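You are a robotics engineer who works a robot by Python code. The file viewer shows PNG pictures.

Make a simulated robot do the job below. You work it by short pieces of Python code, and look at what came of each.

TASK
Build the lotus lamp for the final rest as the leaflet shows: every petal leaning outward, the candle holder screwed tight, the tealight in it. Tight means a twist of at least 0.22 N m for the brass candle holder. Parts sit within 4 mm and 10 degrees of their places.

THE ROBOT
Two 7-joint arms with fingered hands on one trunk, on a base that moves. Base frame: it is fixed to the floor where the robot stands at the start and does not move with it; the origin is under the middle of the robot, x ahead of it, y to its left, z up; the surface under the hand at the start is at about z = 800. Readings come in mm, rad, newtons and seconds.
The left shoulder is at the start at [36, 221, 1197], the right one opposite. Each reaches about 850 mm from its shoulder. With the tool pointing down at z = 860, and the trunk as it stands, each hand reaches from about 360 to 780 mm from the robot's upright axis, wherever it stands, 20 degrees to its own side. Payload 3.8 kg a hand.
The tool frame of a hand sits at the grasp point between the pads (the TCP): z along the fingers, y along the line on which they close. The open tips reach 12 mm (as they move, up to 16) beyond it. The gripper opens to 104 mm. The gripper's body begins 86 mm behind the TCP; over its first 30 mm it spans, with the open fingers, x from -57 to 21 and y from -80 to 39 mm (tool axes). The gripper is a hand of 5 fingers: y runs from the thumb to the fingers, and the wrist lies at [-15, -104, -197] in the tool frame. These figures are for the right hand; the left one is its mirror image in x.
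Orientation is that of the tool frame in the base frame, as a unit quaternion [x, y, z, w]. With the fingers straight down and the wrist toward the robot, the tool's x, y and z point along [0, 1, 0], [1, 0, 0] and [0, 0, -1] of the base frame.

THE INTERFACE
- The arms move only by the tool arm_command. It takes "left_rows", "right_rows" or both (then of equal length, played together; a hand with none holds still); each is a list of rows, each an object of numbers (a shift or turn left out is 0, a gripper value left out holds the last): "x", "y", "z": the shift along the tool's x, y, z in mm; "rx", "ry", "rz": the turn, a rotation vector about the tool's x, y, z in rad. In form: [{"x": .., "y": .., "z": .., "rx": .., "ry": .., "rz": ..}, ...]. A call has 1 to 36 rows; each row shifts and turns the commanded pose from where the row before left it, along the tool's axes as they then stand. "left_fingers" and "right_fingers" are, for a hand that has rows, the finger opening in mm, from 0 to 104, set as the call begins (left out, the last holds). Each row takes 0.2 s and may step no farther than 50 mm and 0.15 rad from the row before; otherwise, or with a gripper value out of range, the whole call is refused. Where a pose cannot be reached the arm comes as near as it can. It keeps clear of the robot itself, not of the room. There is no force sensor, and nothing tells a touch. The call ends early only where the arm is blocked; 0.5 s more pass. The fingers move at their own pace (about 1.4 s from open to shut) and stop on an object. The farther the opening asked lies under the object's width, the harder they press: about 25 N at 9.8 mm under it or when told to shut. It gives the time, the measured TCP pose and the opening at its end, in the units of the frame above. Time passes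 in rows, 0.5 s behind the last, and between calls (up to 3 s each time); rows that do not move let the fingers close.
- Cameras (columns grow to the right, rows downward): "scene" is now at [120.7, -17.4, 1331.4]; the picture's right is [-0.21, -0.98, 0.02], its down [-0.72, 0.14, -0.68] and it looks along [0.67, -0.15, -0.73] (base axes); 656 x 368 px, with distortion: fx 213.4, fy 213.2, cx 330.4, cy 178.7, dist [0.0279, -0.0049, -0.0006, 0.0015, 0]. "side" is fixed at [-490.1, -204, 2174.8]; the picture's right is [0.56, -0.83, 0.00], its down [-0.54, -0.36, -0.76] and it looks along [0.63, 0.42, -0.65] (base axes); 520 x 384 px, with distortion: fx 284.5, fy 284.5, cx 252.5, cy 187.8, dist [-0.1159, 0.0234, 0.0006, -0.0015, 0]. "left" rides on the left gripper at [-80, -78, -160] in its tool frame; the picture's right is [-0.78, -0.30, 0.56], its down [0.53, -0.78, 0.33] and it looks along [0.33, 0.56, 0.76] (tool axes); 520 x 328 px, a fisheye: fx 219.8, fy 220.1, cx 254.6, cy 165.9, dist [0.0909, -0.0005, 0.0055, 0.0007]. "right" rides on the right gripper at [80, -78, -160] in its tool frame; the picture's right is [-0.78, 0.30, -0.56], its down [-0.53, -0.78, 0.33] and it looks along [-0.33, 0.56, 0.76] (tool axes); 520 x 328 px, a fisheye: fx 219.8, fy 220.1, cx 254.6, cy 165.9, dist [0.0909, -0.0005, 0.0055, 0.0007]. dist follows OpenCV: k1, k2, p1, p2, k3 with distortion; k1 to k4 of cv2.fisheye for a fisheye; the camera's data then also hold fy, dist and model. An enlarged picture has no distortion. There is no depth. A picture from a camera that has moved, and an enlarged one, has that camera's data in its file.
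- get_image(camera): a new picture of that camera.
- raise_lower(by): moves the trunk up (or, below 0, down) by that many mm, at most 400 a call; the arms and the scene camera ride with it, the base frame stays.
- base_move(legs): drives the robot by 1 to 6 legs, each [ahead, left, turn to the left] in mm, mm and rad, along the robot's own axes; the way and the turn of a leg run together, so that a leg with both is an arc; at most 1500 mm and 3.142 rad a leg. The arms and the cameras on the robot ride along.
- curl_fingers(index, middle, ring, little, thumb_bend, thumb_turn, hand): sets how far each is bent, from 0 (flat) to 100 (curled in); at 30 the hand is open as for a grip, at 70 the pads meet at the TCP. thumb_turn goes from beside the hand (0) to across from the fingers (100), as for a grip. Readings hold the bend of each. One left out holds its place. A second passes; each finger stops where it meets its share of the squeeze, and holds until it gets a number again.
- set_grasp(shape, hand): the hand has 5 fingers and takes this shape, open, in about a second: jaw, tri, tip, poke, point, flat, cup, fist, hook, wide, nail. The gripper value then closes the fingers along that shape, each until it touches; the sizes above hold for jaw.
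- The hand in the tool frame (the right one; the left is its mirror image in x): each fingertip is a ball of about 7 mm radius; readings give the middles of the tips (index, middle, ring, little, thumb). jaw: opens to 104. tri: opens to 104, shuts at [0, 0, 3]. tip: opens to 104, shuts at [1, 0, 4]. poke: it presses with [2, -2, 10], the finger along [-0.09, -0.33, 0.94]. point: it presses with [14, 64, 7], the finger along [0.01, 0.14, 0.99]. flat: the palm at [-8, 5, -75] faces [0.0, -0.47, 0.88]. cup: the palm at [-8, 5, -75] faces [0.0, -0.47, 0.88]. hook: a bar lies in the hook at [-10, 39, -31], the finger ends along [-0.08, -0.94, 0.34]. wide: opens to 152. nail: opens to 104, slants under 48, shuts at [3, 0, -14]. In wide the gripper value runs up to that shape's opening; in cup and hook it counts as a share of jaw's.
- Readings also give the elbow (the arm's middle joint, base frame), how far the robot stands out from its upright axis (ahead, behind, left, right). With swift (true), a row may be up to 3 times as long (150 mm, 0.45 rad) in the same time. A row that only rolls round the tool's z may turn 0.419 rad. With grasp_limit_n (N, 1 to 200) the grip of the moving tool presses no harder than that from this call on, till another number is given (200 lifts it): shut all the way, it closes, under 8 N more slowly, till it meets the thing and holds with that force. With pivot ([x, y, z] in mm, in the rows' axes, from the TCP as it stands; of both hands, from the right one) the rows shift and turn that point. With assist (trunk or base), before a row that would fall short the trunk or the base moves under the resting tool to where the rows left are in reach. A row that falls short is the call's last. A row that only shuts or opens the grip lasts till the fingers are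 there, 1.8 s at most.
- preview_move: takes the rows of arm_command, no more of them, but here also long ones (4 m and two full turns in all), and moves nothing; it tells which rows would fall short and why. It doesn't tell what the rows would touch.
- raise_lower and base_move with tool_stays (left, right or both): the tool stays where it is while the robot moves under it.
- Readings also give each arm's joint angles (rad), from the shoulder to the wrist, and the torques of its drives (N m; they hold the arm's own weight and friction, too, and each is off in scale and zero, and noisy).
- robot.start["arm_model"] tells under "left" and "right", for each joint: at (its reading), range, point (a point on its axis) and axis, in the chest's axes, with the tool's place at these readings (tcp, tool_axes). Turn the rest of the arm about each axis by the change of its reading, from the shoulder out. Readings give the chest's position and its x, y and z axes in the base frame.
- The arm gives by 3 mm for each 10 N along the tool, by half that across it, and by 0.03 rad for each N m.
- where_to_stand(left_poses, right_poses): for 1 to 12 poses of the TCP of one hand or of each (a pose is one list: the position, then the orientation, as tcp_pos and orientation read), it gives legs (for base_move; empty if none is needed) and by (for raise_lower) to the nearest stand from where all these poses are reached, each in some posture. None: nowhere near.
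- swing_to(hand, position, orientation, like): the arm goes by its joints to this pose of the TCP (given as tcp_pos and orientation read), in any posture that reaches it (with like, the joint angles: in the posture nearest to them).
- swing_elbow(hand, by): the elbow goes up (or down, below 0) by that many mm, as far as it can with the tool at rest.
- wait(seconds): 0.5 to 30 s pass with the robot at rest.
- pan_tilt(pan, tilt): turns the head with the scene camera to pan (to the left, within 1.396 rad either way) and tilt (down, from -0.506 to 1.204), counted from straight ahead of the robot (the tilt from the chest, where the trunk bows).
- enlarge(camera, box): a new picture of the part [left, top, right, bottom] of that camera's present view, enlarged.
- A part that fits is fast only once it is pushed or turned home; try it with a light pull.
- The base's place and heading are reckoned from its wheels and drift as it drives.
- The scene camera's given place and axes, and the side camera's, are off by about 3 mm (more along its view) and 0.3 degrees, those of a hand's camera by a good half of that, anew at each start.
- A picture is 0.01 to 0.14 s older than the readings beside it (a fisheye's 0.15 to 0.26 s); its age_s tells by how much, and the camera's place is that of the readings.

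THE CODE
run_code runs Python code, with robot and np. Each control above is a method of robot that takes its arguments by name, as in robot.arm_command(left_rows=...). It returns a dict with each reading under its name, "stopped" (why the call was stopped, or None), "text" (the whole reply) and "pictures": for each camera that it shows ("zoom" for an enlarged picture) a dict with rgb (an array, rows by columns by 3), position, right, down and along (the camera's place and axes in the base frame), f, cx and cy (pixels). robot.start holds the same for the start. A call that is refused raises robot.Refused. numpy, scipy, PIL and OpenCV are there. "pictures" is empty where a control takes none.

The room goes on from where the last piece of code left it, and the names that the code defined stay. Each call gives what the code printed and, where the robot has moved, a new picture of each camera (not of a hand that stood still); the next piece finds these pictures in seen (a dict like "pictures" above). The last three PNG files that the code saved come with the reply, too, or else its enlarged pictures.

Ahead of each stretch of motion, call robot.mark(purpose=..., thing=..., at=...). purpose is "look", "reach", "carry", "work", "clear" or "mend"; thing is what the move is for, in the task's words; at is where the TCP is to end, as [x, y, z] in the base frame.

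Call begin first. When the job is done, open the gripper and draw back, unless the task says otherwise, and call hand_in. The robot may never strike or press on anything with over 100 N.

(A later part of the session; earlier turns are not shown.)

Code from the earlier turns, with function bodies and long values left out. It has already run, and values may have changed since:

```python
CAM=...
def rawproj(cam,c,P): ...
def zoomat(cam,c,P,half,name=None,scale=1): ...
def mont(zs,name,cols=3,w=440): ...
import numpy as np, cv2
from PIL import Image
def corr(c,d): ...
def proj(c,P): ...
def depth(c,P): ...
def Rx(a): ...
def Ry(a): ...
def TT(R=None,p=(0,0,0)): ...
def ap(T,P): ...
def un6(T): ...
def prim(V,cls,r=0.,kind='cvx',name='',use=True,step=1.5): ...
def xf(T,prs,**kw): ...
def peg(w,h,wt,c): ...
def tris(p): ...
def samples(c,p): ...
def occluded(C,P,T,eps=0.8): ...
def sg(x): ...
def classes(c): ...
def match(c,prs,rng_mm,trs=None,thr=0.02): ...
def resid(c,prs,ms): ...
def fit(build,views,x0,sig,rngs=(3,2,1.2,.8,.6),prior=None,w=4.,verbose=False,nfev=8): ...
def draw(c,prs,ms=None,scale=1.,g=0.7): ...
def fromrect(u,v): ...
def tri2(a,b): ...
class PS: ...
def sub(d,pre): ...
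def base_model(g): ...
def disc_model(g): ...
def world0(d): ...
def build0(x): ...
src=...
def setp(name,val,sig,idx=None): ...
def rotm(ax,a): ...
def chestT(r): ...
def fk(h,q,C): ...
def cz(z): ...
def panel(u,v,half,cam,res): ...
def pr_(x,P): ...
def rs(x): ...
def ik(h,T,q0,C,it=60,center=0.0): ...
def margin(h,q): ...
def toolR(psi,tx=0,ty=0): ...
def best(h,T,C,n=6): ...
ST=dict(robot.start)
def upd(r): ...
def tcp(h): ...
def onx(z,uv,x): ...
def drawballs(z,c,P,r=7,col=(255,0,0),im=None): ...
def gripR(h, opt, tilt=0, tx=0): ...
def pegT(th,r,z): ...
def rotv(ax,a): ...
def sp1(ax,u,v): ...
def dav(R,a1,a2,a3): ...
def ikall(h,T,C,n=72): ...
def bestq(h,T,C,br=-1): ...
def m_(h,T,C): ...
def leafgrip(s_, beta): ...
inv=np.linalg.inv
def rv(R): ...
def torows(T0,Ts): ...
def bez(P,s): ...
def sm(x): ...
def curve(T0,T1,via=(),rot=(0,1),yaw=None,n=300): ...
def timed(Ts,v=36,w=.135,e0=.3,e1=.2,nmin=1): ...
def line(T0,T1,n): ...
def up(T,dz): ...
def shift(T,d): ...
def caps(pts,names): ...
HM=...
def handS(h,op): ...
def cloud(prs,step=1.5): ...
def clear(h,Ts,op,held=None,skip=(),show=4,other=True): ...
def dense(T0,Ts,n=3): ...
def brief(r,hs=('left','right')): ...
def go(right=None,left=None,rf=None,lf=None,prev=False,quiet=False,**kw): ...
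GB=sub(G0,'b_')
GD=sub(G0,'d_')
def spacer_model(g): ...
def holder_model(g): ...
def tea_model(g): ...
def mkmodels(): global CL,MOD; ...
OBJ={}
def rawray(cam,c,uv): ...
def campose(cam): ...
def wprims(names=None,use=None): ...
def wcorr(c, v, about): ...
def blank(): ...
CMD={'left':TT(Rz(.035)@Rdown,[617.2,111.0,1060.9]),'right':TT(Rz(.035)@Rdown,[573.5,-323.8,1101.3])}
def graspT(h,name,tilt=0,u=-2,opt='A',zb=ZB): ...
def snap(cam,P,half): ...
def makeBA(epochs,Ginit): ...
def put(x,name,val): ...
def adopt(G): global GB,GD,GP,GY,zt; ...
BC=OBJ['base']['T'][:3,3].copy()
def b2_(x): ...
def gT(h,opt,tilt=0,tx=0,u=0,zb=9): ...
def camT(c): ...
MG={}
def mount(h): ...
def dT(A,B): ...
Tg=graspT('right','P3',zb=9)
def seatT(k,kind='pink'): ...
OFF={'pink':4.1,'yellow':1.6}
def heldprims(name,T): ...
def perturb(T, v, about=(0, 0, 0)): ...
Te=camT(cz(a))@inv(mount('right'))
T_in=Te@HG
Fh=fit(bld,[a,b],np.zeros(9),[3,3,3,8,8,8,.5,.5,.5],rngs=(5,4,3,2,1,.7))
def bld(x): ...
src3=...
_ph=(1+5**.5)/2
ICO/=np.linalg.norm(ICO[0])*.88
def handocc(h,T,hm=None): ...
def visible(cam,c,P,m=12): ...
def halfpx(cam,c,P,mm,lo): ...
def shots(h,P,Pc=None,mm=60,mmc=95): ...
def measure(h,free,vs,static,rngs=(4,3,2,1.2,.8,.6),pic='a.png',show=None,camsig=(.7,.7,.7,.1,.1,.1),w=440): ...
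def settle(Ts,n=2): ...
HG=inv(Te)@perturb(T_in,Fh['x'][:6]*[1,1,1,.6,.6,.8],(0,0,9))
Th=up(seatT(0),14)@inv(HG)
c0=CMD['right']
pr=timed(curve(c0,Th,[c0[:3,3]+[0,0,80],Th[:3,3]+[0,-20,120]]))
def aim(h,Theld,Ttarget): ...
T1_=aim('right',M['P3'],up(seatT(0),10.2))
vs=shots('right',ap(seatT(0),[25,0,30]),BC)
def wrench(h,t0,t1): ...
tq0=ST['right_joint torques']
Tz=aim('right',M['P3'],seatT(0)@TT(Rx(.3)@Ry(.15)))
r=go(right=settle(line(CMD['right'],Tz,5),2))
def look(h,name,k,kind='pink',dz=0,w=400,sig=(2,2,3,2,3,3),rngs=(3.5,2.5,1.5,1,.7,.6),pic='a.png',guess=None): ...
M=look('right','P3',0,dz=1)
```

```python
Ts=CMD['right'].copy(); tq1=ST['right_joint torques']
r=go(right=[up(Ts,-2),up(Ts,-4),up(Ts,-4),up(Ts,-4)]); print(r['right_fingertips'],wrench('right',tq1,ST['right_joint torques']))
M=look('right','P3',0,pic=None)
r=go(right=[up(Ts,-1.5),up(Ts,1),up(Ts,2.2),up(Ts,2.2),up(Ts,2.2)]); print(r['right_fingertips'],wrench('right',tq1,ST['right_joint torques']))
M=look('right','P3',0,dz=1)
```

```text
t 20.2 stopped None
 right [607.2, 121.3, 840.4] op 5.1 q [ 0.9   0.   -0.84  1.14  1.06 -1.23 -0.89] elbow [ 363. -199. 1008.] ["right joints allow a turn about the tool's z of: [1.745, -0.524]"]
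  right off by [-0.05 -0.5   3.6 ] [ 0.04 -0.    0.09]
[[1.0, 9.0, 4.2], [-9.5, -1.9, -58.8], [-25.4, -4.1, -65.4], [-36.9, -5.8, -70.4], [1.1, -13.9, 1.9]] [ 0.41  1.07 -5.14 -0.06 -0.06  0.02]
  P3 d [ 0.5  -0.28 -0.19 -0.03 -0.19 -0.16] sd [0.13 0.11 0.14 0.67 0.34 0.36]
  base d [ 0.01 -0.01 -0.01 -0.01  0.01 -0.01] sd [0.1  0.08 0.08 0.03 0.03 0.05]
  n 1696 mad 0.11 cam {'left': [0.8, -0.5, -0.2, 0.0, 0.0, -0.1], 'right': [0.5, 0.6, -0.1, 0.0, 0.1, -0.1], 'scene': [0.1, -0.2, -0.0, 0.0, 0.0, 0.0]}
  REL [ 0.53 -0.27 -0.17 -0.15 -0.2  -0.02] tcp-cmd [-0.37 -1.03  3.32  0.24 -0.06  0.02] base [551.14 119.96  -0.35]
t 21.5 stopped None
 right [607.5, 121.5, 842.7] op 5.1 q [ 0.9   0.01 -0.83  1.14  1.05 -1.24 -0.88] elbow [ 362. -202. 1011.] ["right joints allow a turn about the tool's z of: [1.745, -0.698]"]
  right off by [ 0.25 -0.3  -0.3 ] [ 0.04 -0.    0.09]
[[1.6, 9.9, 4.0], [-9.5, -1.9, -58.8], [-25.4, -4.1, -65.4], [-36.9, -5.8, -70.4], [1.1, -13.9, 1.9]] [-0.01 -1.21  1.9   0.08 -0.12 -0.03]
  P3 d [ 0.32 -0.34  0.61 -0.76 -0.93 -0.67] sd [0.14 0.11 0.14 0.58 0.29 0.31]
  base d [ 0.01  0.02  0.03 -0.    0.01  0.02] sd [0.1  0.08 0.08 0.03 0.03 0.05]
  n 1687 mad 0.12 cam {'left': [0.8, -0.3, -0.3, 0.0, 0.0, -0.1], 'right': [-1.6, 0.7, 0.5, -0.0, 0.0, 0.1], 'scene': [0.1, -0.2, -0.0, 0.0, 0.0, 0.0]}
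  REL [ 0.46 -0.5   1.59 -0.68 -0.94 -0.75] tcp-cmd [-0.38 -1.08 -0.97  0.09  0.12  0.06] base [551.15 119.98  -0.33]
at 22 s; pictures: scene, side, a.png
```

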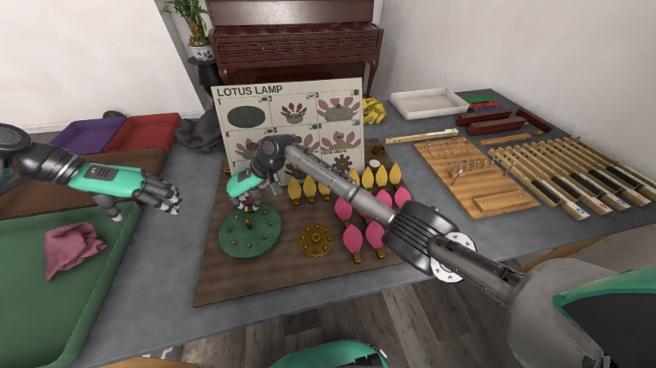

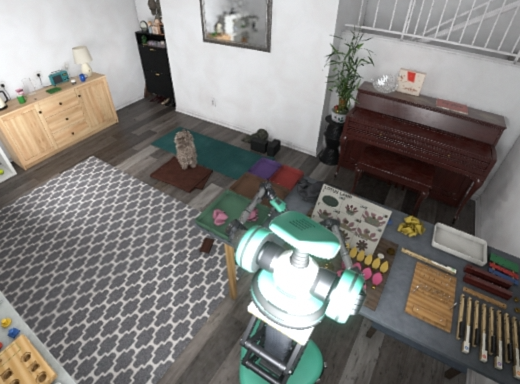

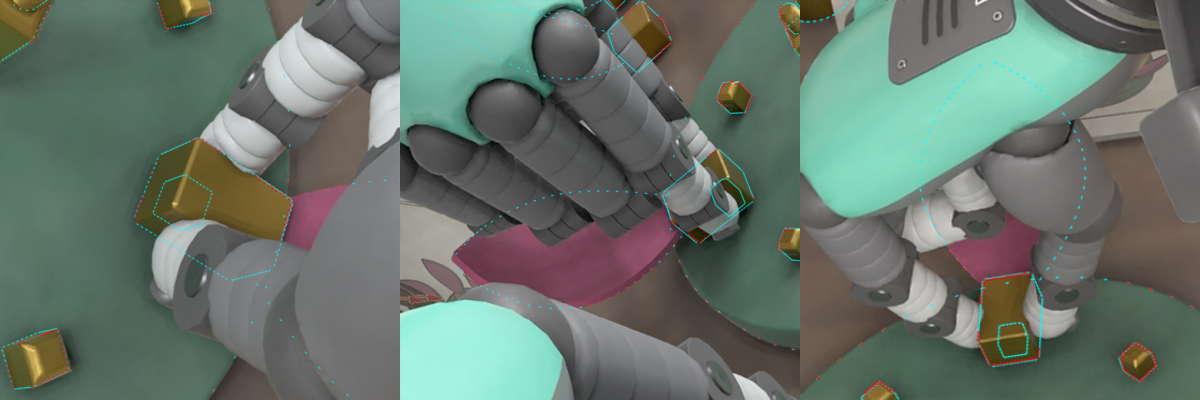

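```python
Ts=shift(Ts,[-.4,.35,0])
r=go(right=[up(Ts,0),up(Ts,-3),up(Ts,-6),up(Ts,-8),up(Ts,-8),up(Ts,-8)]); print(r['right_fingertips'],wrench('right',tq1,ST['right_joint torques']))
M=look('right','P3',0,pic=None)
r=go(right=[up(Ts,-4),up(Ts,-1),up(Ts,1),up(Ts,2),up(Ts,2),up(Ts,2)]); print(r['right_fingertips'],wrench('right',tq1,ST['right_joint torques']))
M=look('right','P3',0,dz=1,w=330)
```

```text
t 22.8 stopped None
 right [607.9, 122.7, 840.5] op 5.4 q [ 0.9   0.   -0.83  1.14  1.05 -1.23 -0.89] elbow [ 361. -201. 1012.] ["right joints allow a turn about the tool's z of: [1.745, -0.524]"]
  right off by [1.05 0.55 7.7 ] [ 0.27 -0.23  0.09]
[[1.2, 8.9, 4.1], [-9.5, -1.9, -58.8], [-25.4, -4.1, -65.4], [-36.9, -5.8, -70.4], [1.1, -13.9, 1.9]] [ -2.89  -1.09 -10.36   0.15  -0.76  -0.4 ]
  P3 d [ 0.5  -0.13 -0.11  0.28 -0.03  0.79] sd [0.14 0.11 0.15 0.65 0.38 0.33]
  base d [-0.    0.05 -0.   -0.    0.01  0.02] sd [0.1  0.08 0.08 0.03 0.03 0.05]
  n 1689 mad 0.11 cam {'left': [0.1, -0.2, -0.2, 0.1, -0.0, -0.1], 'right': [-0.1, 0.4, -0.0, 0.0, 0.1, -0.1], 'scene': [0.0, -0.2, -0.0, -0.0, 0.0, 0.0]}
  REL [ 0.51 -0.16 -0.1   0.76 -0.04  0.28] tcp-cmd [-0.24 -1.22  7.1   0.46 -0.27  0.  ] base [551.15 120.03  -0.31]
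t 24.1 stopped None
 right [606.2, 120.6, 842.0] op 5.4 q [ 0.9   0.   -0.83  1.14  1.05 -1.24 -0.88] elbow [ 361. -201. 1012.] ["right joints allow a turn about the tool's z of: [1.745, -0.698]"]
  right off by [-0.65 -1.55 -0.8 ] [-0.07 -0.    0.08]
[[1.2, 8.9, 4.1], [-9.5, -1.9, -58.8], [-25.4, -4.1, -65.4], [-36.9, -5.8, -70.4], [1.1, -13.9, 1.9]] [ 0.01 -0.93  2.19  0.06 -0.18 -0.05]
  P3 d [ 0.5   0.12  0.21 -0.3  -0.49  0.77] sd [0.13 0.1  0.13 0.8  0.49 0.33]
  base d [ 0.01  0.01 -0.02 -0.    0.01  0.01] sd [0.1  0.08 0.08 0.03 0.03 0.04]
  n 1676 mad 0.11 cam {'left': [-0.0, -0.2, -0.2, 0.0, -0.0, -0.0], 'right': [-0.0, -0.4, -0.3, 0.1, 0.1, 0.0], 'scene': [0.0, -0.2, -0.1, 0.0, 0.0, -0.0]}
  REL [ 0.57  0.04  1.24  0.76 -0.49 -0.3 ] tcp-cmd [-0.2  -0.95 -1.33  0.14  0.01 -0.  ] base [551.15 120.04  -0.3 ]
at 24 s; pictures: scene, side, a.png
```

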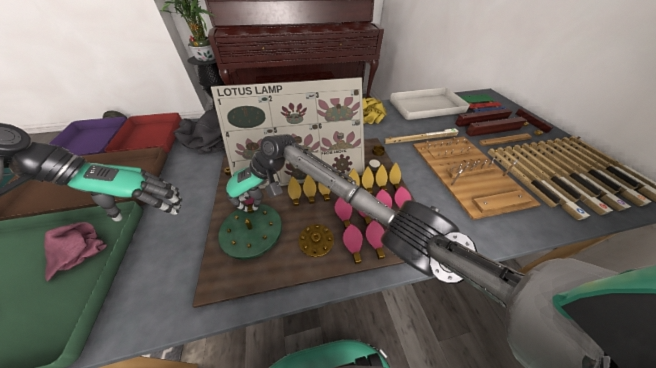

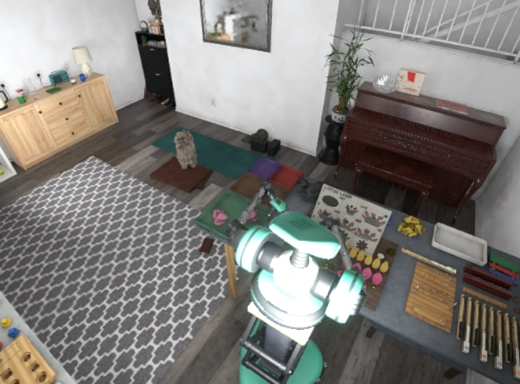

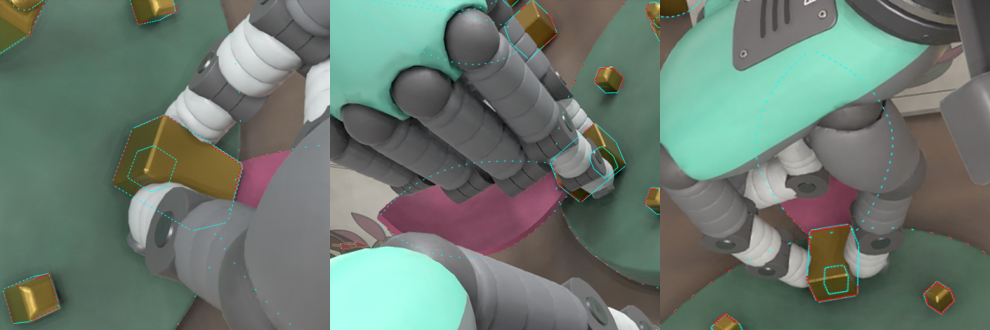

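```python
OFF['pink']=4.2
Tz=aim('right',M['P3'],seatT(0)@TT(None,[.1,0,-.6]))
go(right=[TT(CMD['right'][:3,:3],Tz[:3,3])],quiet=True)
OBJ['P3']['T']=seatT(0); OBJ['P3']['on']=True
CMD['right']=shift(CMD['right'],[-.25,-1.05,-.6])
def arc(T0,T1,zt0,zt1,v0=12,v1=12,yaw=None,rot=(.08,.85),side=(0,0,0),d0=(0,0,1),d1=(0,0,1)):
    d0=np.array(d0,float); d1=np.array(d1,float); A=shift(T0,d0*v0); B=shift(T1,d1*v1); a=A[:3,3]; b=B[:3,3]; side=np.array(side,float)
    via=[a+d0*(zt0-a[2])*.6/d0[2],a+d0*(zt0-a[2])/d0[2]+side,b+d1*(zt1-b[2])/d1[2]+side,b+d1*(zt1-b[2])*.6/d1[2]]
    return [T0]+line(T0,A,12)[:-1]+curve(A,B,via,rot,yaw)+(line(B,T1,12) if v1 else [])
def run(h,Ts,f=None,**kw): return go(**{h:Ts,('rf' if h=='right' else 'lf'):f},**kw)
def reach(h,name,tilt=0,hold=3,yaw=None,ztop=(940,940),op=29,zb=8.6,u=-2,do=True,side=(0,0,0),minc=1.,v0=14,v1=18):
    global Tg
    Tg=graspT(h,name,tilt,u=u,zb=zb); c0=CMD[h]; pr=timed(arc(c0,Tg,*ztop,v0,v1,yaw,side=side),e0=.25,e1=.15)
    cl=clear(h,dense(c0,pr),op,show=5); print(len(pr),cl)
    pr=[c0]*hold+pr
    if not run(h,pr,prev=True) or cl[0][0]<minc or not do: print('NOT RUN'); return False
    robot.mark(purpose='reach',thing=OBJ[name]['m']+' petal',at=Tg[:3,3].round().tolist())
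    run(h,pr,op); return True
def atpick(h,name,w=400,pic='a.png'):
    P=ap(OBJ[name]['T'],[20,0,20]); vs=shots(h,P); st=[n for n in OBJ if n!=name and n!='leaflet' and np.linalg.norm(OBJ[n]['T'][:3,3]-P)<140]
    M=measure(h,{name:(OBJ[name]['T'],[.3,.3,.1,.2,.2,.7],(0,0,0),[])},vs,st,w=w,pic=pic,camsig=(1,1,1,.12,.12,.12)); print('  tcp-cmd',dT(M['tcp'],CMD[h]),'foot in tool',ap(inv(M['tcp']),ap(M[name],[0,0,0])).round(2)); return M
if reach('right','P2'): M=atpick('right','P2')
```

```text
18 [(1.4, 'table', 'index', 'row53'), (6.4, 'P3', 'thumb', 'row0'), (6.5, 'base', 'thumb', 'row0'), (7.8, 'P2', 'thumb', 'row52'), (12.7, 'P1', 'ring', 'row53')]
preview 21 rows: every row is in reach
t 29.9 stopped None
 right [418.2, -254.5, 823.7] op 29.8 q [-0.19  1.05 -0.02  2.06  1.58 -1.28 -1.22] elbow [ 124. -473. 1049.] ["right joints allow a turn about the tool's z of: [2.618, -2.618]"]
  right off by [0.9  0.19 1.63] [ 0.    0.   -0.19]
  P2 d [ 0.06 -0.14 -0.04  0.02  0.    0.11] sd [0.1  0.09 0.09 0.2  0.2  0.38]
  n 485 mad 0.10 cam {'right': [2.5, -0.9, -4.5, -0.0, 0.2, 0.0], 'scene': [0.1, -0.4, -0.8, 0.0, -0.0, -0.0]}
  tcp-cmd [ 0.27 -0.05  6.87  0.17 -0.08 -0.33] foot in tool [-1.76 -0.13 18.71]
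at 30 s; pictures: scene, right, side, a.png
```

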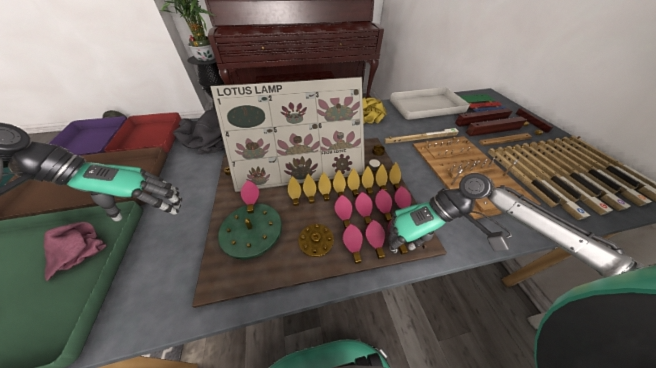

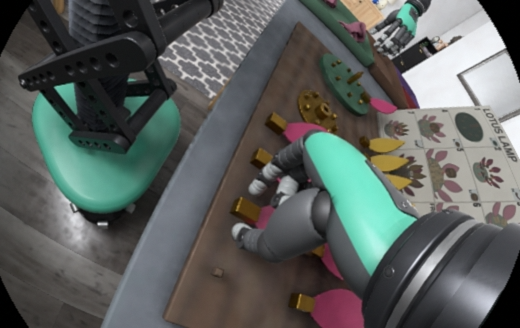

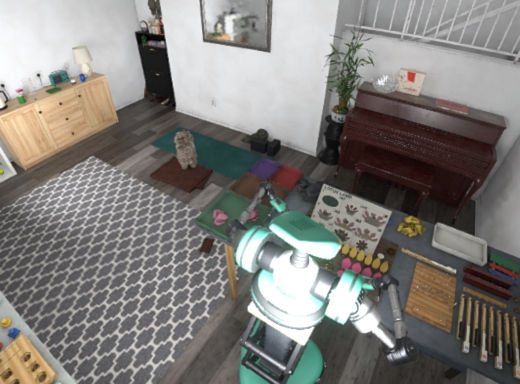

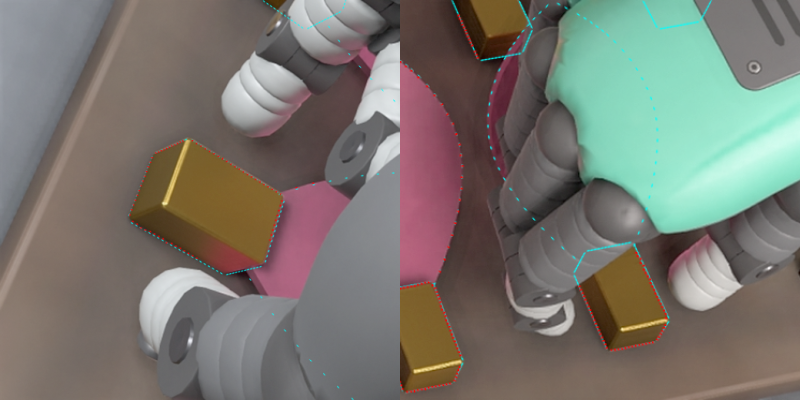

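```python
def pinch(h,n=5,f=0,**kw):
    r=run(h,[CMD[h]]*n,f,quiet=True,**kw); ft=r[h+'_fingertips']; print(' pinch',r['stopped'],r[h+'_opening'],ft[0],ft[4]); return r
HGc={'right':np.array([.3,-1.2,-1.7,-1.5,1.2,-.3]),'left':np.array([.3,1.2,-1.7,1.5,1.2,.3])}
def carry(h,name,k,kind='pink',yaw=None,ztop=(930,935),hov=12.5,side=(0,0,0),rot=(.1,.85),minc=2.5,v1=10,dlook=True,w=400):
    global HG,HG0
    HG0=inv(CMD[h])@OBJ[name]['T']; HG=perturb(HG0,HGc[h],(0,0,9)); c0=CMD[h]; Th=up(seatT(k,kind),hov)@inv(HG)
    if yaw is None: yaw=(45*k+(22.5 if kind=='yellow' else 0)+180)%360-180
    pr=[up(c0,3),up(c0,8)]+timed(arc(up(c0,8),Th,*ztop,5,v1,yaw,rot,side),e0=.25,e1=.15)
    cl=clear(h,dense(pr[1],pr[2:]),10,held=(name,HG),show=4); print(len(pr),cl); pr=settle(pr,2)
    if not run(h,pr,prev=True) or cl[0][0]<minc: print('NOT RUN'); return None
    robot.mark(purpose='carry',thing=kind+' petal',at=up(Th,-hov)[:3,3].round().tolist())
    r=run(h,pr); ft=r[h+'_fingertips']; print(' ',ft[0],ft[4])
    if not dlook: return True
    M=look(h,name,k,kind,dz=hov,sig=(3,3,3,4,5,4),rngs=(4.5,3.5,2.5,1.5,1,.7,.6),w=w)
    D=inv(HG0)@inv(CMD[h])@M[name]; print('  in-hand',np.r_[ap(D,[0,0,9])-[0,0,9],np.degrees(rv(D[:3,:3]))].round(1)); return M
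def insert(h,name,k,M,kind='pink',over=1.2,w=330,pic='a.png'):
    S=seatT(k,kind); A=aim(h,M[name],up(S,10)); B=up(A,-10-over)
    robot.mark(purpose='carry',thing=kind+' petal',at=B[:3,3].round().tolist())
    r=run(h,settle(line(CMD[h],A,2)+[up(A,-2),up(A,-4.5),up(A,-7.5),up(A,-10),B],1),quiet=True); ft=r[h+'_fingertips']; print(' insert',r['stopped'],ft[0],ft[4])
    M=look(h,name,k,kind,dz=0,w=w,pic=pic); rel=M['rel']; ok=abs(rel[2])<.9 and np.abs(rel[:2]).max()<1.3 and np.abs(rel[3:]).max()<5
    if ok: OBJ[name]['T']=seatT(k,kind); OBJ[name]['on']=True; OBJ[name]['k']=k
    print(' SEATED' if ok else ' NOT SEATED'); return ok,M
OBJ['P3']['k']=0
pinch('right'); M=carry('right','P2',7)
```

```text
pinch None 7.8 [4.3, 10.2, 4.6] [-0.1, -14.1, 2.4]
18 [(3.8, 'base', 'held', 'row47'), (8.8, 'table', 'held', 'row0'), (9.9, 'base', 'thumb', 'row47'), (11.8, 'P1', 'held', 'row0')]
preview 20 rows: every row is in reach
t 35.7 stopped None
 right [589.9, 81.3, 851.6] op 5.2 q [ 0.74  0.21 -0.92  1.63  0.52 -1.2   0.18] elbow [ 326. -261.  979.] ["right joints allow a turn about the tool's z of: [1.396, -1.745]"]
  right off by [-0.61 -0.52 -0.48] [-0.15  0.1   0.18]
  [0.7, 10.0, 5.2] [1.9, -12.9, 2.9]
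  P2 d [-1.16  0.54 -1.52 -2.42 -0.38 -4.11] sd [0.13 0.09 0.12 0.73 0.46 0.29]
  base d [-0.01 -0.03 -0.    0.    0.    0.05] sd [0.1  0.07 0.08 0.03 0.03 0.04]
  n 2068 mad 0.13 cam {'left': [0.0, -0.1, -0.1, 0.0, -0.0, -0.0], 'right': [-0.6, -0.5, -0.2, 0.0, 0.0, -0.0], 'scene': [-0.0, -0.2, 0.0, 0.0, 0.0, -0.0]}
  REL [-1.13  0.13 11.   -4.15 -0.47 -2.41] tcp-cmd [ 0.39  0.16  0.06 -0.07  0.    0.17] base [551.14 120.01  -0.25]
  in-hand [-0.9 -0.7 -3.2 -4.   0.8 -4.4]
at 36 s; pictures: scene, right, side, a.png
```

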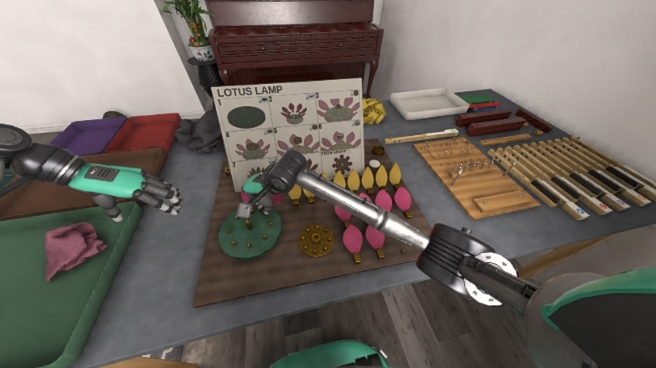

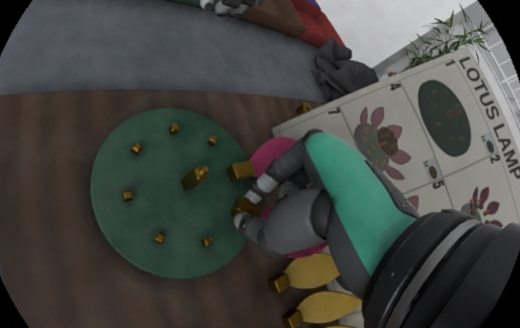

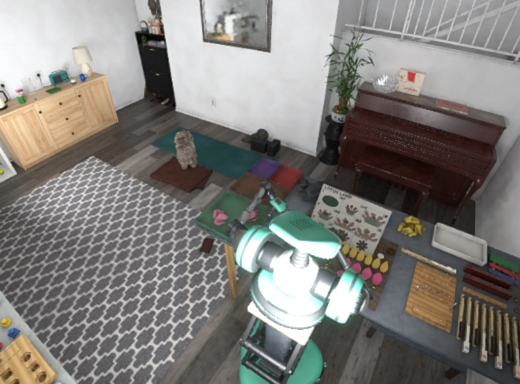

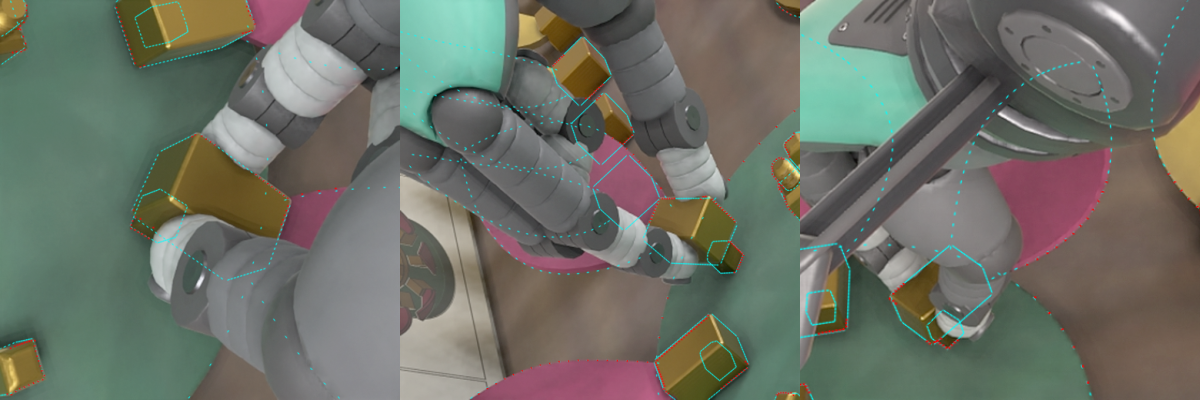

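```python
ok,M=insert('right','P2',7,M)
```

```text
insert None [0.7, 10.0, 5.2] [1.1, -12.6, 2.2]
  P2 d [ 0.25  0.36 -0.32  0.54  0.15  1.06] sd [0.11 0.09 0.12 0.44 0.26 0.23]
  base d [ 0.03 -0.02 -0.01 -0.    0.01 -0.  ] sd [0.1  0.08 0.08 0.03 0.03 0.04]
  n 2049 mad 0.13 cam {'left': [0.1, 0.0, -0.5, 0.0, -0.0, -0.0], 'right': [-0.2, -0.3, -1.3, 0.0, 0.1, -0.0], 'scene': [0.1, -0.1, 0.2, -0.0, 0.0, 0.0]}
  REL [ 0.18  0.45 -0.3   1.06  0.14  0.55] tcp-cmd [ 0.64  0.14  0.95  0.11 -0.04  0.1 ] base [551.17 119.99  -0.25]
 SEATED
at 37 s; pictures: scene, right, side, a.png
```

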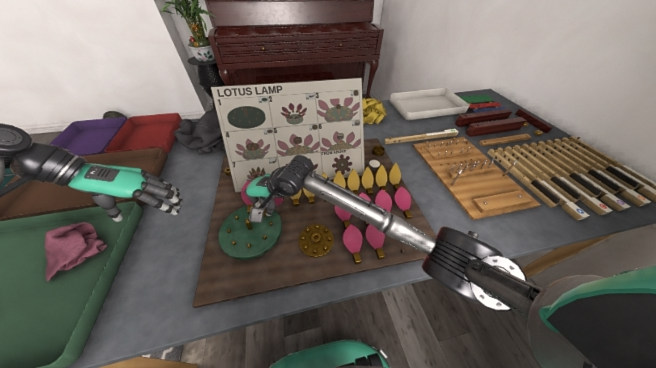

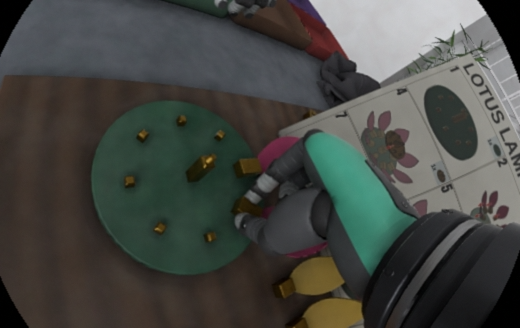

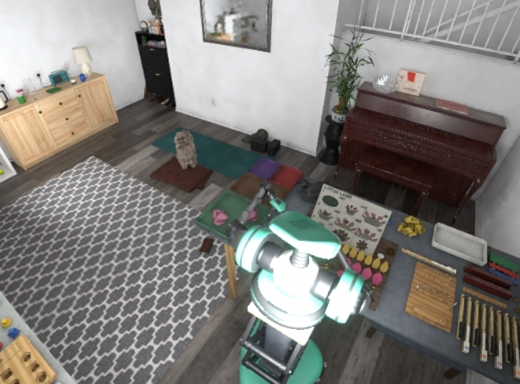

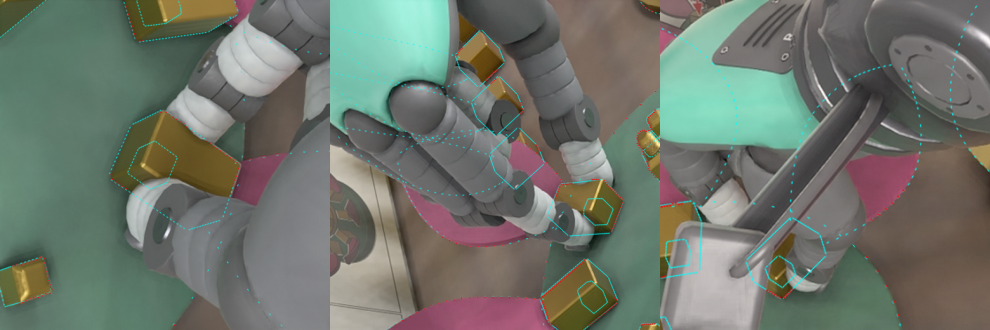

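```python
if reach('right','P7'):
    pinch('right',grasp_limit_n=10); M=carry('right','P7',6,hov=13)
```

```text
17 [(1.4, 'table', 'index', 'row50'), (5.3, 'base', 'thumb', 'row0'), (6.7, 'P3', 'index', 'row0'), (7.3, 'P2', 'thumb', 'row0'), (7.8, 'P7', 'thumb', 'row49')]
preview 20 rows: every row is in reach
t 42.6 stopped None
 right [513.1, -314.9, 823.9] op 31.2 q [ 0.35  1.03 -0.37  1.61  1.69 -1.4  -1.42] elbow [ 202. -468. 1052.] ["right joints allow a turn about the tool's z of: [2.967, -2.094]"]
  right off by [1.15 0.63 1.83] [ 0.11 -0.   -0.31]
 pinch None 19.7 [1.2, 12.2, 2.3] [1.0, -13.5, 2.1]
21 [(4.2, 'base', 'held', 'row56'), (8.7, 'table', 'held', 'row0'), (10.3, 'base', 'thumb', 'row56'), (11.7, 'P6', 'held', 'row0')]
preview 23 rows: every row is in reach
t 49.3 stopped None
 right [552.3, 65.4, 853.3] op 15.4 q [ 0.66  0.13 -1.05  1.77 -0.03 -1.63  1.04] elbow [ 307. -233.  957.] ["right joints allow a turn about the tool's z of: [0.698, -3.316]"]
  right off by [0.28 0.25 0.69] [ 0.02  0.04 -0.05]
  [1.3, 12.4, 2.6] [-0.3, -12.5, 2.3]
  P7 d [-1.74  2.04 -1.03 -0.39  0.08  1.23] sd [0.18 0.1  0.18 0.68 0.31 0.25]
  base d [-0.03  0.05  0.06  0.01  0.   -0.  ] sd [0.1  0.1  0.08 0.03 0.03 0.04]
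  n 2154 mad 0.15 cam {'left': [0.0, -0.1, 0.2, 0.0, -0.1, -0.0], 'right': [-0.6, -0.0, -0.1, -0.0, 0.1, -0.1], 'scene': [0.1, 0.2, -0.1, 0.0, 0.0, -0.0]}
  REL [-1.7   2.   11.92  1.23  0.08 -0.38] tcp-cmd [ 0.73  1.13 -0.37  0.05 -0.22 -0.04] base [551.14 120.04  -0.26]
  in-hand [-1.5  0.8 -2.7 -1.9  1.3  0.9]
at 49 s; pictures: scene, right, side, a.png
```

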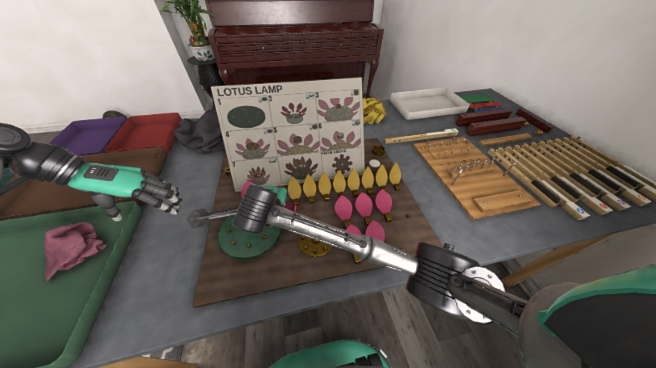

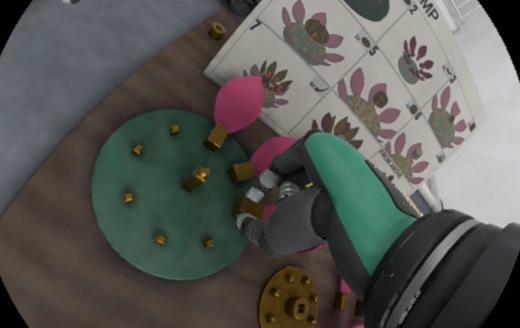

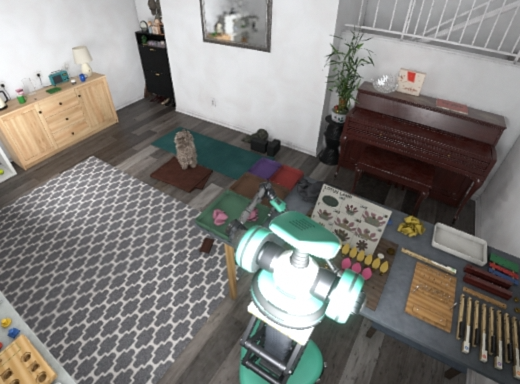

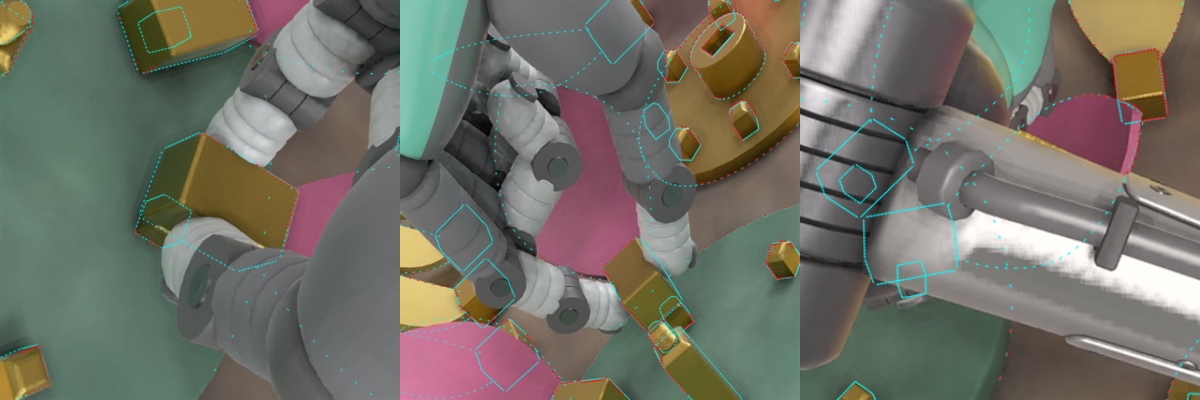

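```python
src=src.replace("cl={'brass':yel*np.maximum(sg((S-.6)/.04)*sg((.52-V)/.03),sg((S-.72)/.03)),'gold':yel*sg((S-.55)/.05)","ye2=np.maximum(yel,sg((30-hd(50))/3)*sg((.3-V)/.03))\n    cl={'brass':ye2*np.maximum(sg((S-.56)/.04)*sg((.52-V)/.03),sg((S-.72)/.03)),'gold':ye2*sg((S-.55)/.05)")
open('vis.py','w').write(src); exec(src)
M=look('right','P7',6,dz=12,sig=(3,3,3,4,5,4),rngs=(4.5,3.5,2.5,1.5,1,.7,.6),pic=None)
def closeup(M,name,ix,half=24,pic='a.png',w=520,P=None):
    ims=[]
    for i in ix:
        c=M['cs'][i]; Pp=ap(M[name],[3,0,7]) if P is None else P; uv=proj(c,Pp); hp=half*c['f']/depth(c,Pp); s=w/(2*hp)
        im=draw(c,xf(M[name],MOD[OBJ[name]['m']]),M['F']['M'][i],scale=s,g=.55); im=cv2.copyMakeBorder(im,w,w,w,w,0); x0,y0=(uv*s+w-w/2).astype(int); ims.append(im[y0:y0+w,x0:x0+w])
    Image.fromarray(np.hstack(ims)).save(pic)
closeup(M,'P7',[0,3])
```

```text
P7 d [-1.16  2.21 -0.4  -0.32 -0.17  1.13] sd [0.13 0.1  0.16 0.65 0.28 0.26]
  base d [-0.02  0.04  0.04  0.    0.    0.01] sd [0.09 0.09 0.08 0.03 0.03 0.04]
  n 2274 mad 0.14 cam {'left': [-0.1, -0.1, 0.0, 0.0, -0.0, -0.0], 'right': [-0.7, -0.1, -0.1, -0.1, 0.1, -0.1], 'scene': [0.2, 0.1, -0.2, 0.0, 0.0, -0.0]}
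  REL [-1.08  2.16 11.57  1.12 -0.17 -0.32] tcp-cmd [ 0.71  1.16 -0.35  0.05 -0.21 -0.03] base [551.12 120.08  -0.25]
at 49 s; pictures: a.png
```

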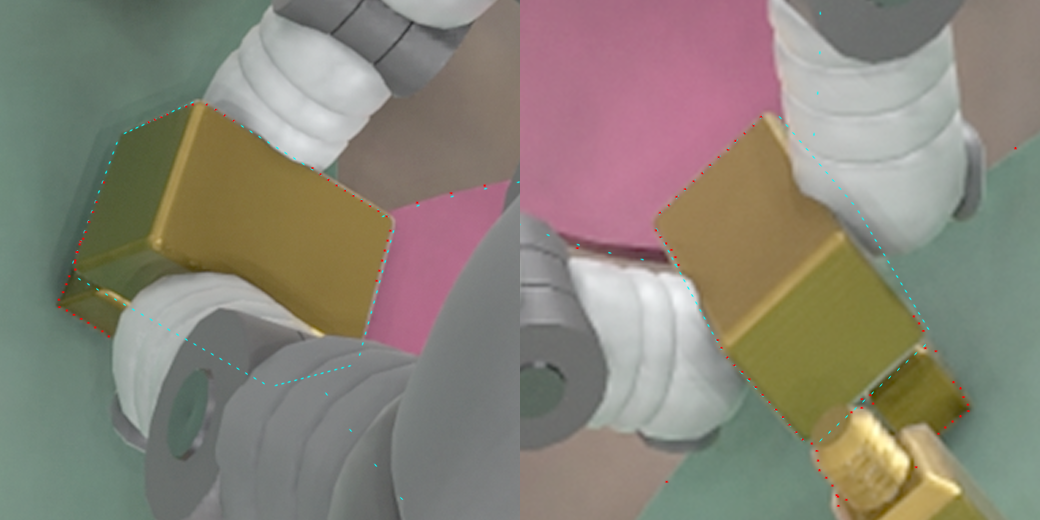

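```python
src=src.replace("ye2=np.maximum(yel,sg((30-hd(50))/3)*sg((.3-V)/.03))","ye2=sg((28-hd(49))/3)").replace("'brass':ye2*np.maximum(sg((S-.56)/.04)*sg((.52-V)/.03),sg((S-.72)/.03))","'brass':ye2*np.maximum(sg((S-.53)/.04)*sg((.52-V)/.03),sg((S-.72)/.03))")
open('vis.py','w').write(src); exec(src)
M=look('right','P7',6,dz=12,sig=(3,3,3,4,5,4),rngs=(4.5,3.5,2.5,1.5,1,.7,.6),pic=None)
ok,M=insert('right','P7',6,M)
```

```text
P7 d [-1.1   2.22 -0.44 -0.29 -0.21  1.12] sd [0.13 0.1  0.16 0.65 0.28 0.26]
  base d [-0.02  0.01  0.04  0.    0.   -0.  ] sd [0.09 0.09 0.08 0.03 0.03 0.04]
  n 2273 mad 0.14 cam {'left': [-0.0, -0.1, -0.0, 0.0, -0.1, -0.0], 'right': [-0.6, -0.0, -0.1, -0.0, 0.1, -0.1], 'scene': [0.2, 0.1, -0.2, 0.0, 0.0, -0.0]}
  REL [-1.05  2.18 11.53  1.12 -0.21 -0.29] tcp-cmd [ 0.69  1.16 -0.34  0.06 -0.22 -0.03] base [551.1  120.09  -0.26]
 insert None [1.3, 12.4, 2.6] [-0.3, -12.5, 2.3]
  P7 d [ 0.25  0.26 -0.5   0.37 -0.71 -0.02] sd [0.15 0.12 0.18 0.52 0.3  0.24]
  base d [-0.    0.09  0.05  0.    0.   -0.01] sd [0.1  0.11 0.08 0.03 0.03 0.05]
  n 2120 mad 0.15 cam {'left': [0.3, 0.2, -0.3, 0.0, -0.1, -0.0], 'right': [-0.1, 0.1, 0.5, -0.0, 0.1, -0.0], 'scene': [0.2, -0.0, -0.1, 0.0, -0.0, -0.0]}
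  REL [ 0.44  0.33 -0.55 -0.01 -0.71  0.37] tcp-cmd [ 0.77  0.74  0.35 -0.18  0.11  0.06] base [551.1  120.18  -0.27]
 SEATED
at 51 s; pictures: scene, right, side, a.png
```

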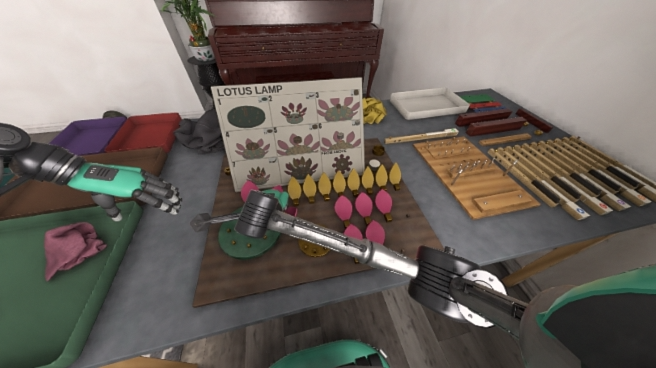

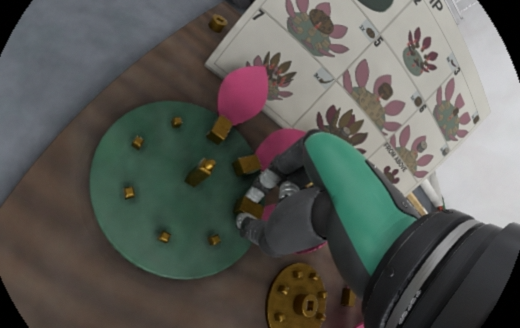

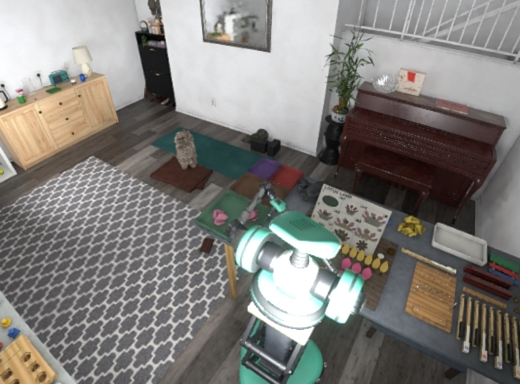

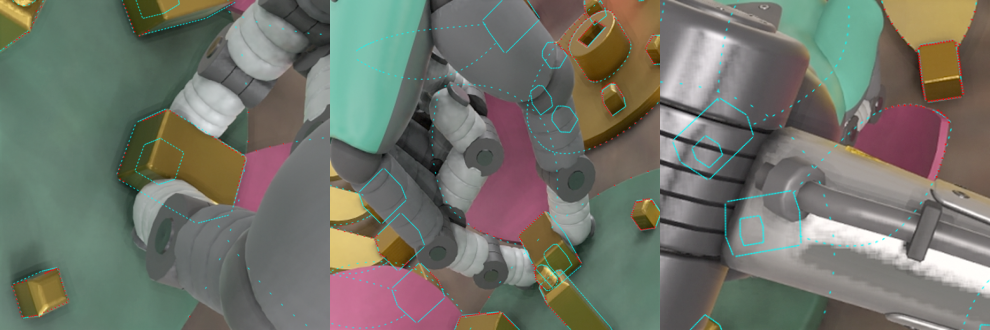

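```python
CMD['right']=shift(CMD['right'],[.5,.4,0]); HGc['right']=np.array([-.5,0,-2.5,-1.5,1.,0.])
if reach('right','P6'):
    pinch('right',grasp_limit_n=10); M=atpick('right','P6',pic='b.png',w=330); M=carry('right','P6',5,hov=13)
```

```text
19 [(1.4, 'table', 'index', 'row56'), (5.8, 'base', 'thumb', 'row0'), (7.3, 'P7', 'index', 'row0'), (7.7, 'P2', 'index', 'row0'), (7.8, 'P6', 'thumb', 'row55')]
preview 22 rows: every row is in reach
t 56.8 stopped None
 right [511.9, -254.5, 824.5] op 28.9 q [ 0.41  1.01 -0.5   1.71  1.65 -1.31 -1.27] elbow [ 215. -462. 1045.] ["right joints allow a turn about the tool's z of: [2.793, -2.269]"]
  right off by [-0.41  0.89  2.43] [ 0.34  0.11 -0.04]
 pinch None 10.6 [1.7, 11.9, 3.8] [0.5, -13.6, 2.9]
  P6 d [ 0.23 -0.28 -0.    0.02 -0.04  0.24] sd [0.09 0.09 0.07 0.16 0.12 0.26]
  n 1001 mad 0.11 cam {'left': [-0.0, 0.3, -0.9, 0.0, -0.0, 0.0], 'right': [-0.6, -0.2, -1.2, -0.0, -0.0, 0.1], 'scene': [0.3, -0.4, -0.5, -0.0, -0.0, -0.0]}
  tcp-cmd [ 0.39 -0.66  2.14  0.35 -0.01 -0.13] foot in tool [-1.83  0.3  13.94]
26 [(4.2, 'base', 'held', 'row71'), (8.0, 'table', 'held', 'row0'), (10.3, 'P5', 'held', 'row0'), (11.5, 'base', 'index', 'row71')]
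preview 28 rows: every row is in reach
t 64.5 stopped None
 right [510.1, 80.0, 854.7] op 12.3 q [ 1.34 -0.06 -1.71  1.5   0.8  -1.93  2.33] elbow [ 410. -175. 1104.] ["right joints allow a turn about the tool's z of: [0.873, -2.094]"]
  right off by [-1.39 -1.11  1.08] [0.02 0.03 0.3 ]
  [1.8, 11.6, 3.7] [0.6, -13.1, 1.9]
  P6 d [-0.67  0.32  1.45  0.44  1.21 -1.92] sd [0.12 0.15 0.17 0.26 0.21 0.18]
  base d [-0.17 -0.09 -0.03  0.02 -0.    0.1 ] sd [0.12 0.1  0.08 0.03 0.03 0.04]
  n 2080 mad 0.14 cam {'left': [0.1, -0.2, -0.3, 0.0, 0.0, -0.1], 'right': [-1.1, -0.2, 0.1, 0.1, 0.1, 0.1], 'scene': [0.2, -0.3, -0.1, -0.0, -0.0, -0.0]}
  REL [-1.02  0.35 14.5  -2.01  1.2   0.43] tcp-cmd [ 0.73 -0.57  1.31 -0.16 -0.17  0.24] base [550.93 120.09  -0.17]
  in-hand [-1.1  0.4 -1.  -1.1  2.2 -1.9]
at 65 s; pictures: scene, right, side, b.png, a.png
```

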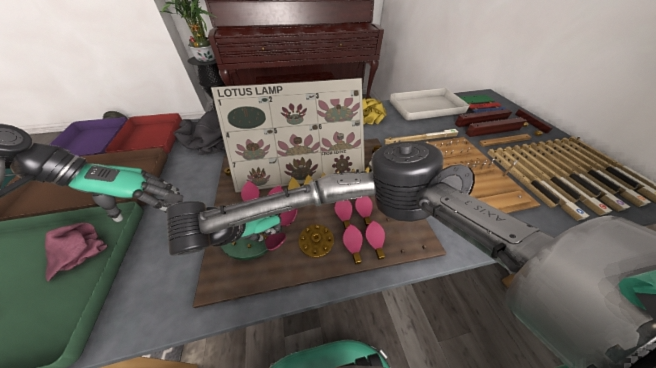

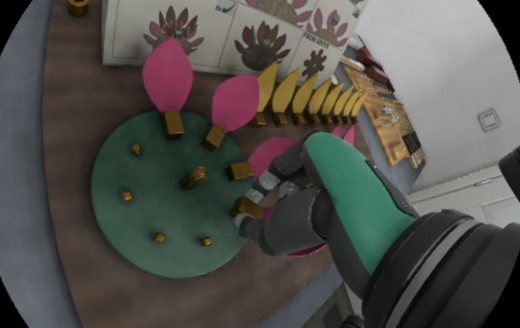

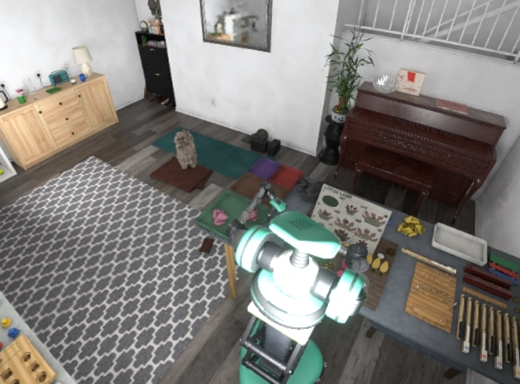

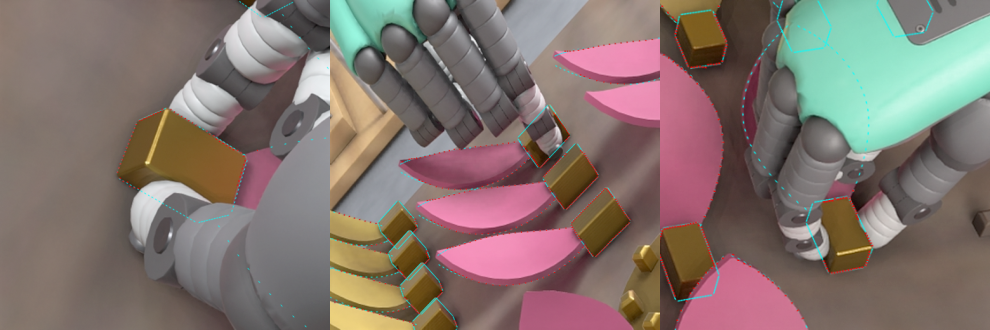

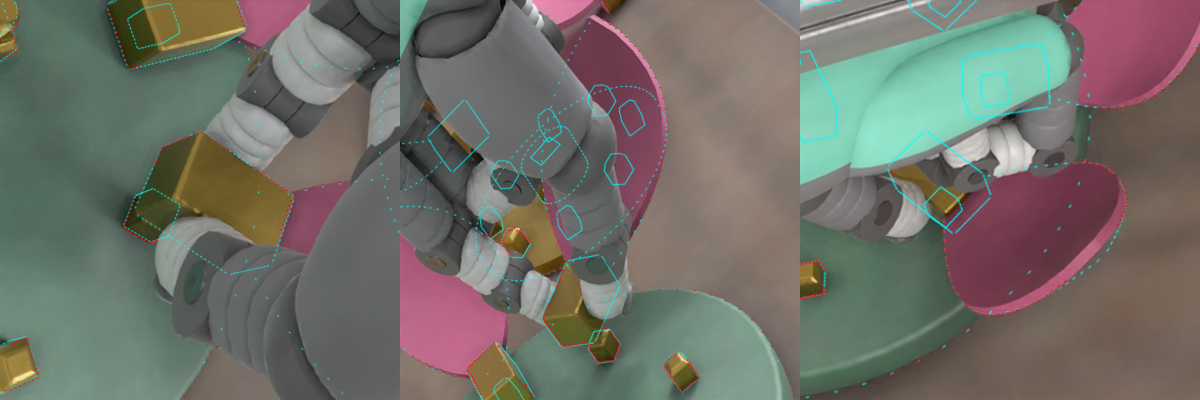

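```python
ok,M=insert('right','P6',5,M)
```

```text
insert None [1.8, 11.6, 3.7] [0.6, -13.1, 1.9]
  P6 d [-0.45  0.04 -0.06  0.12  0.01  0.51] sd [0.12 0.14 0.15 0.26 0.2  0.17]
  base d [ 0.14 -0.14 -0.04  0.02 -0.01 -0.01] sd [0.12 0.1  0.08 0.03 0.03 0.04]
  n 2049 mad 0.14 cam {'left': [-0.0, -0.2, -0.2, 0.0, -0.0, -0.1], 'right': [-0.4, 0.6, -0.4, 0.0, 0.1, -0.1], 'scene': [0.1, -0.3, -0.0, -0.0, 0.0, 0.0]}
  REL [-0.45 -0.13 -0.    0.52 -0.01  0.12] tcp-cmd [ 1.31 -0.56  1.65 -0.27 -0.36  0.02] base [551.08 119.96  -0.19]
 SEATED
at 66 s; pictures: scene, right, side, a.png
```

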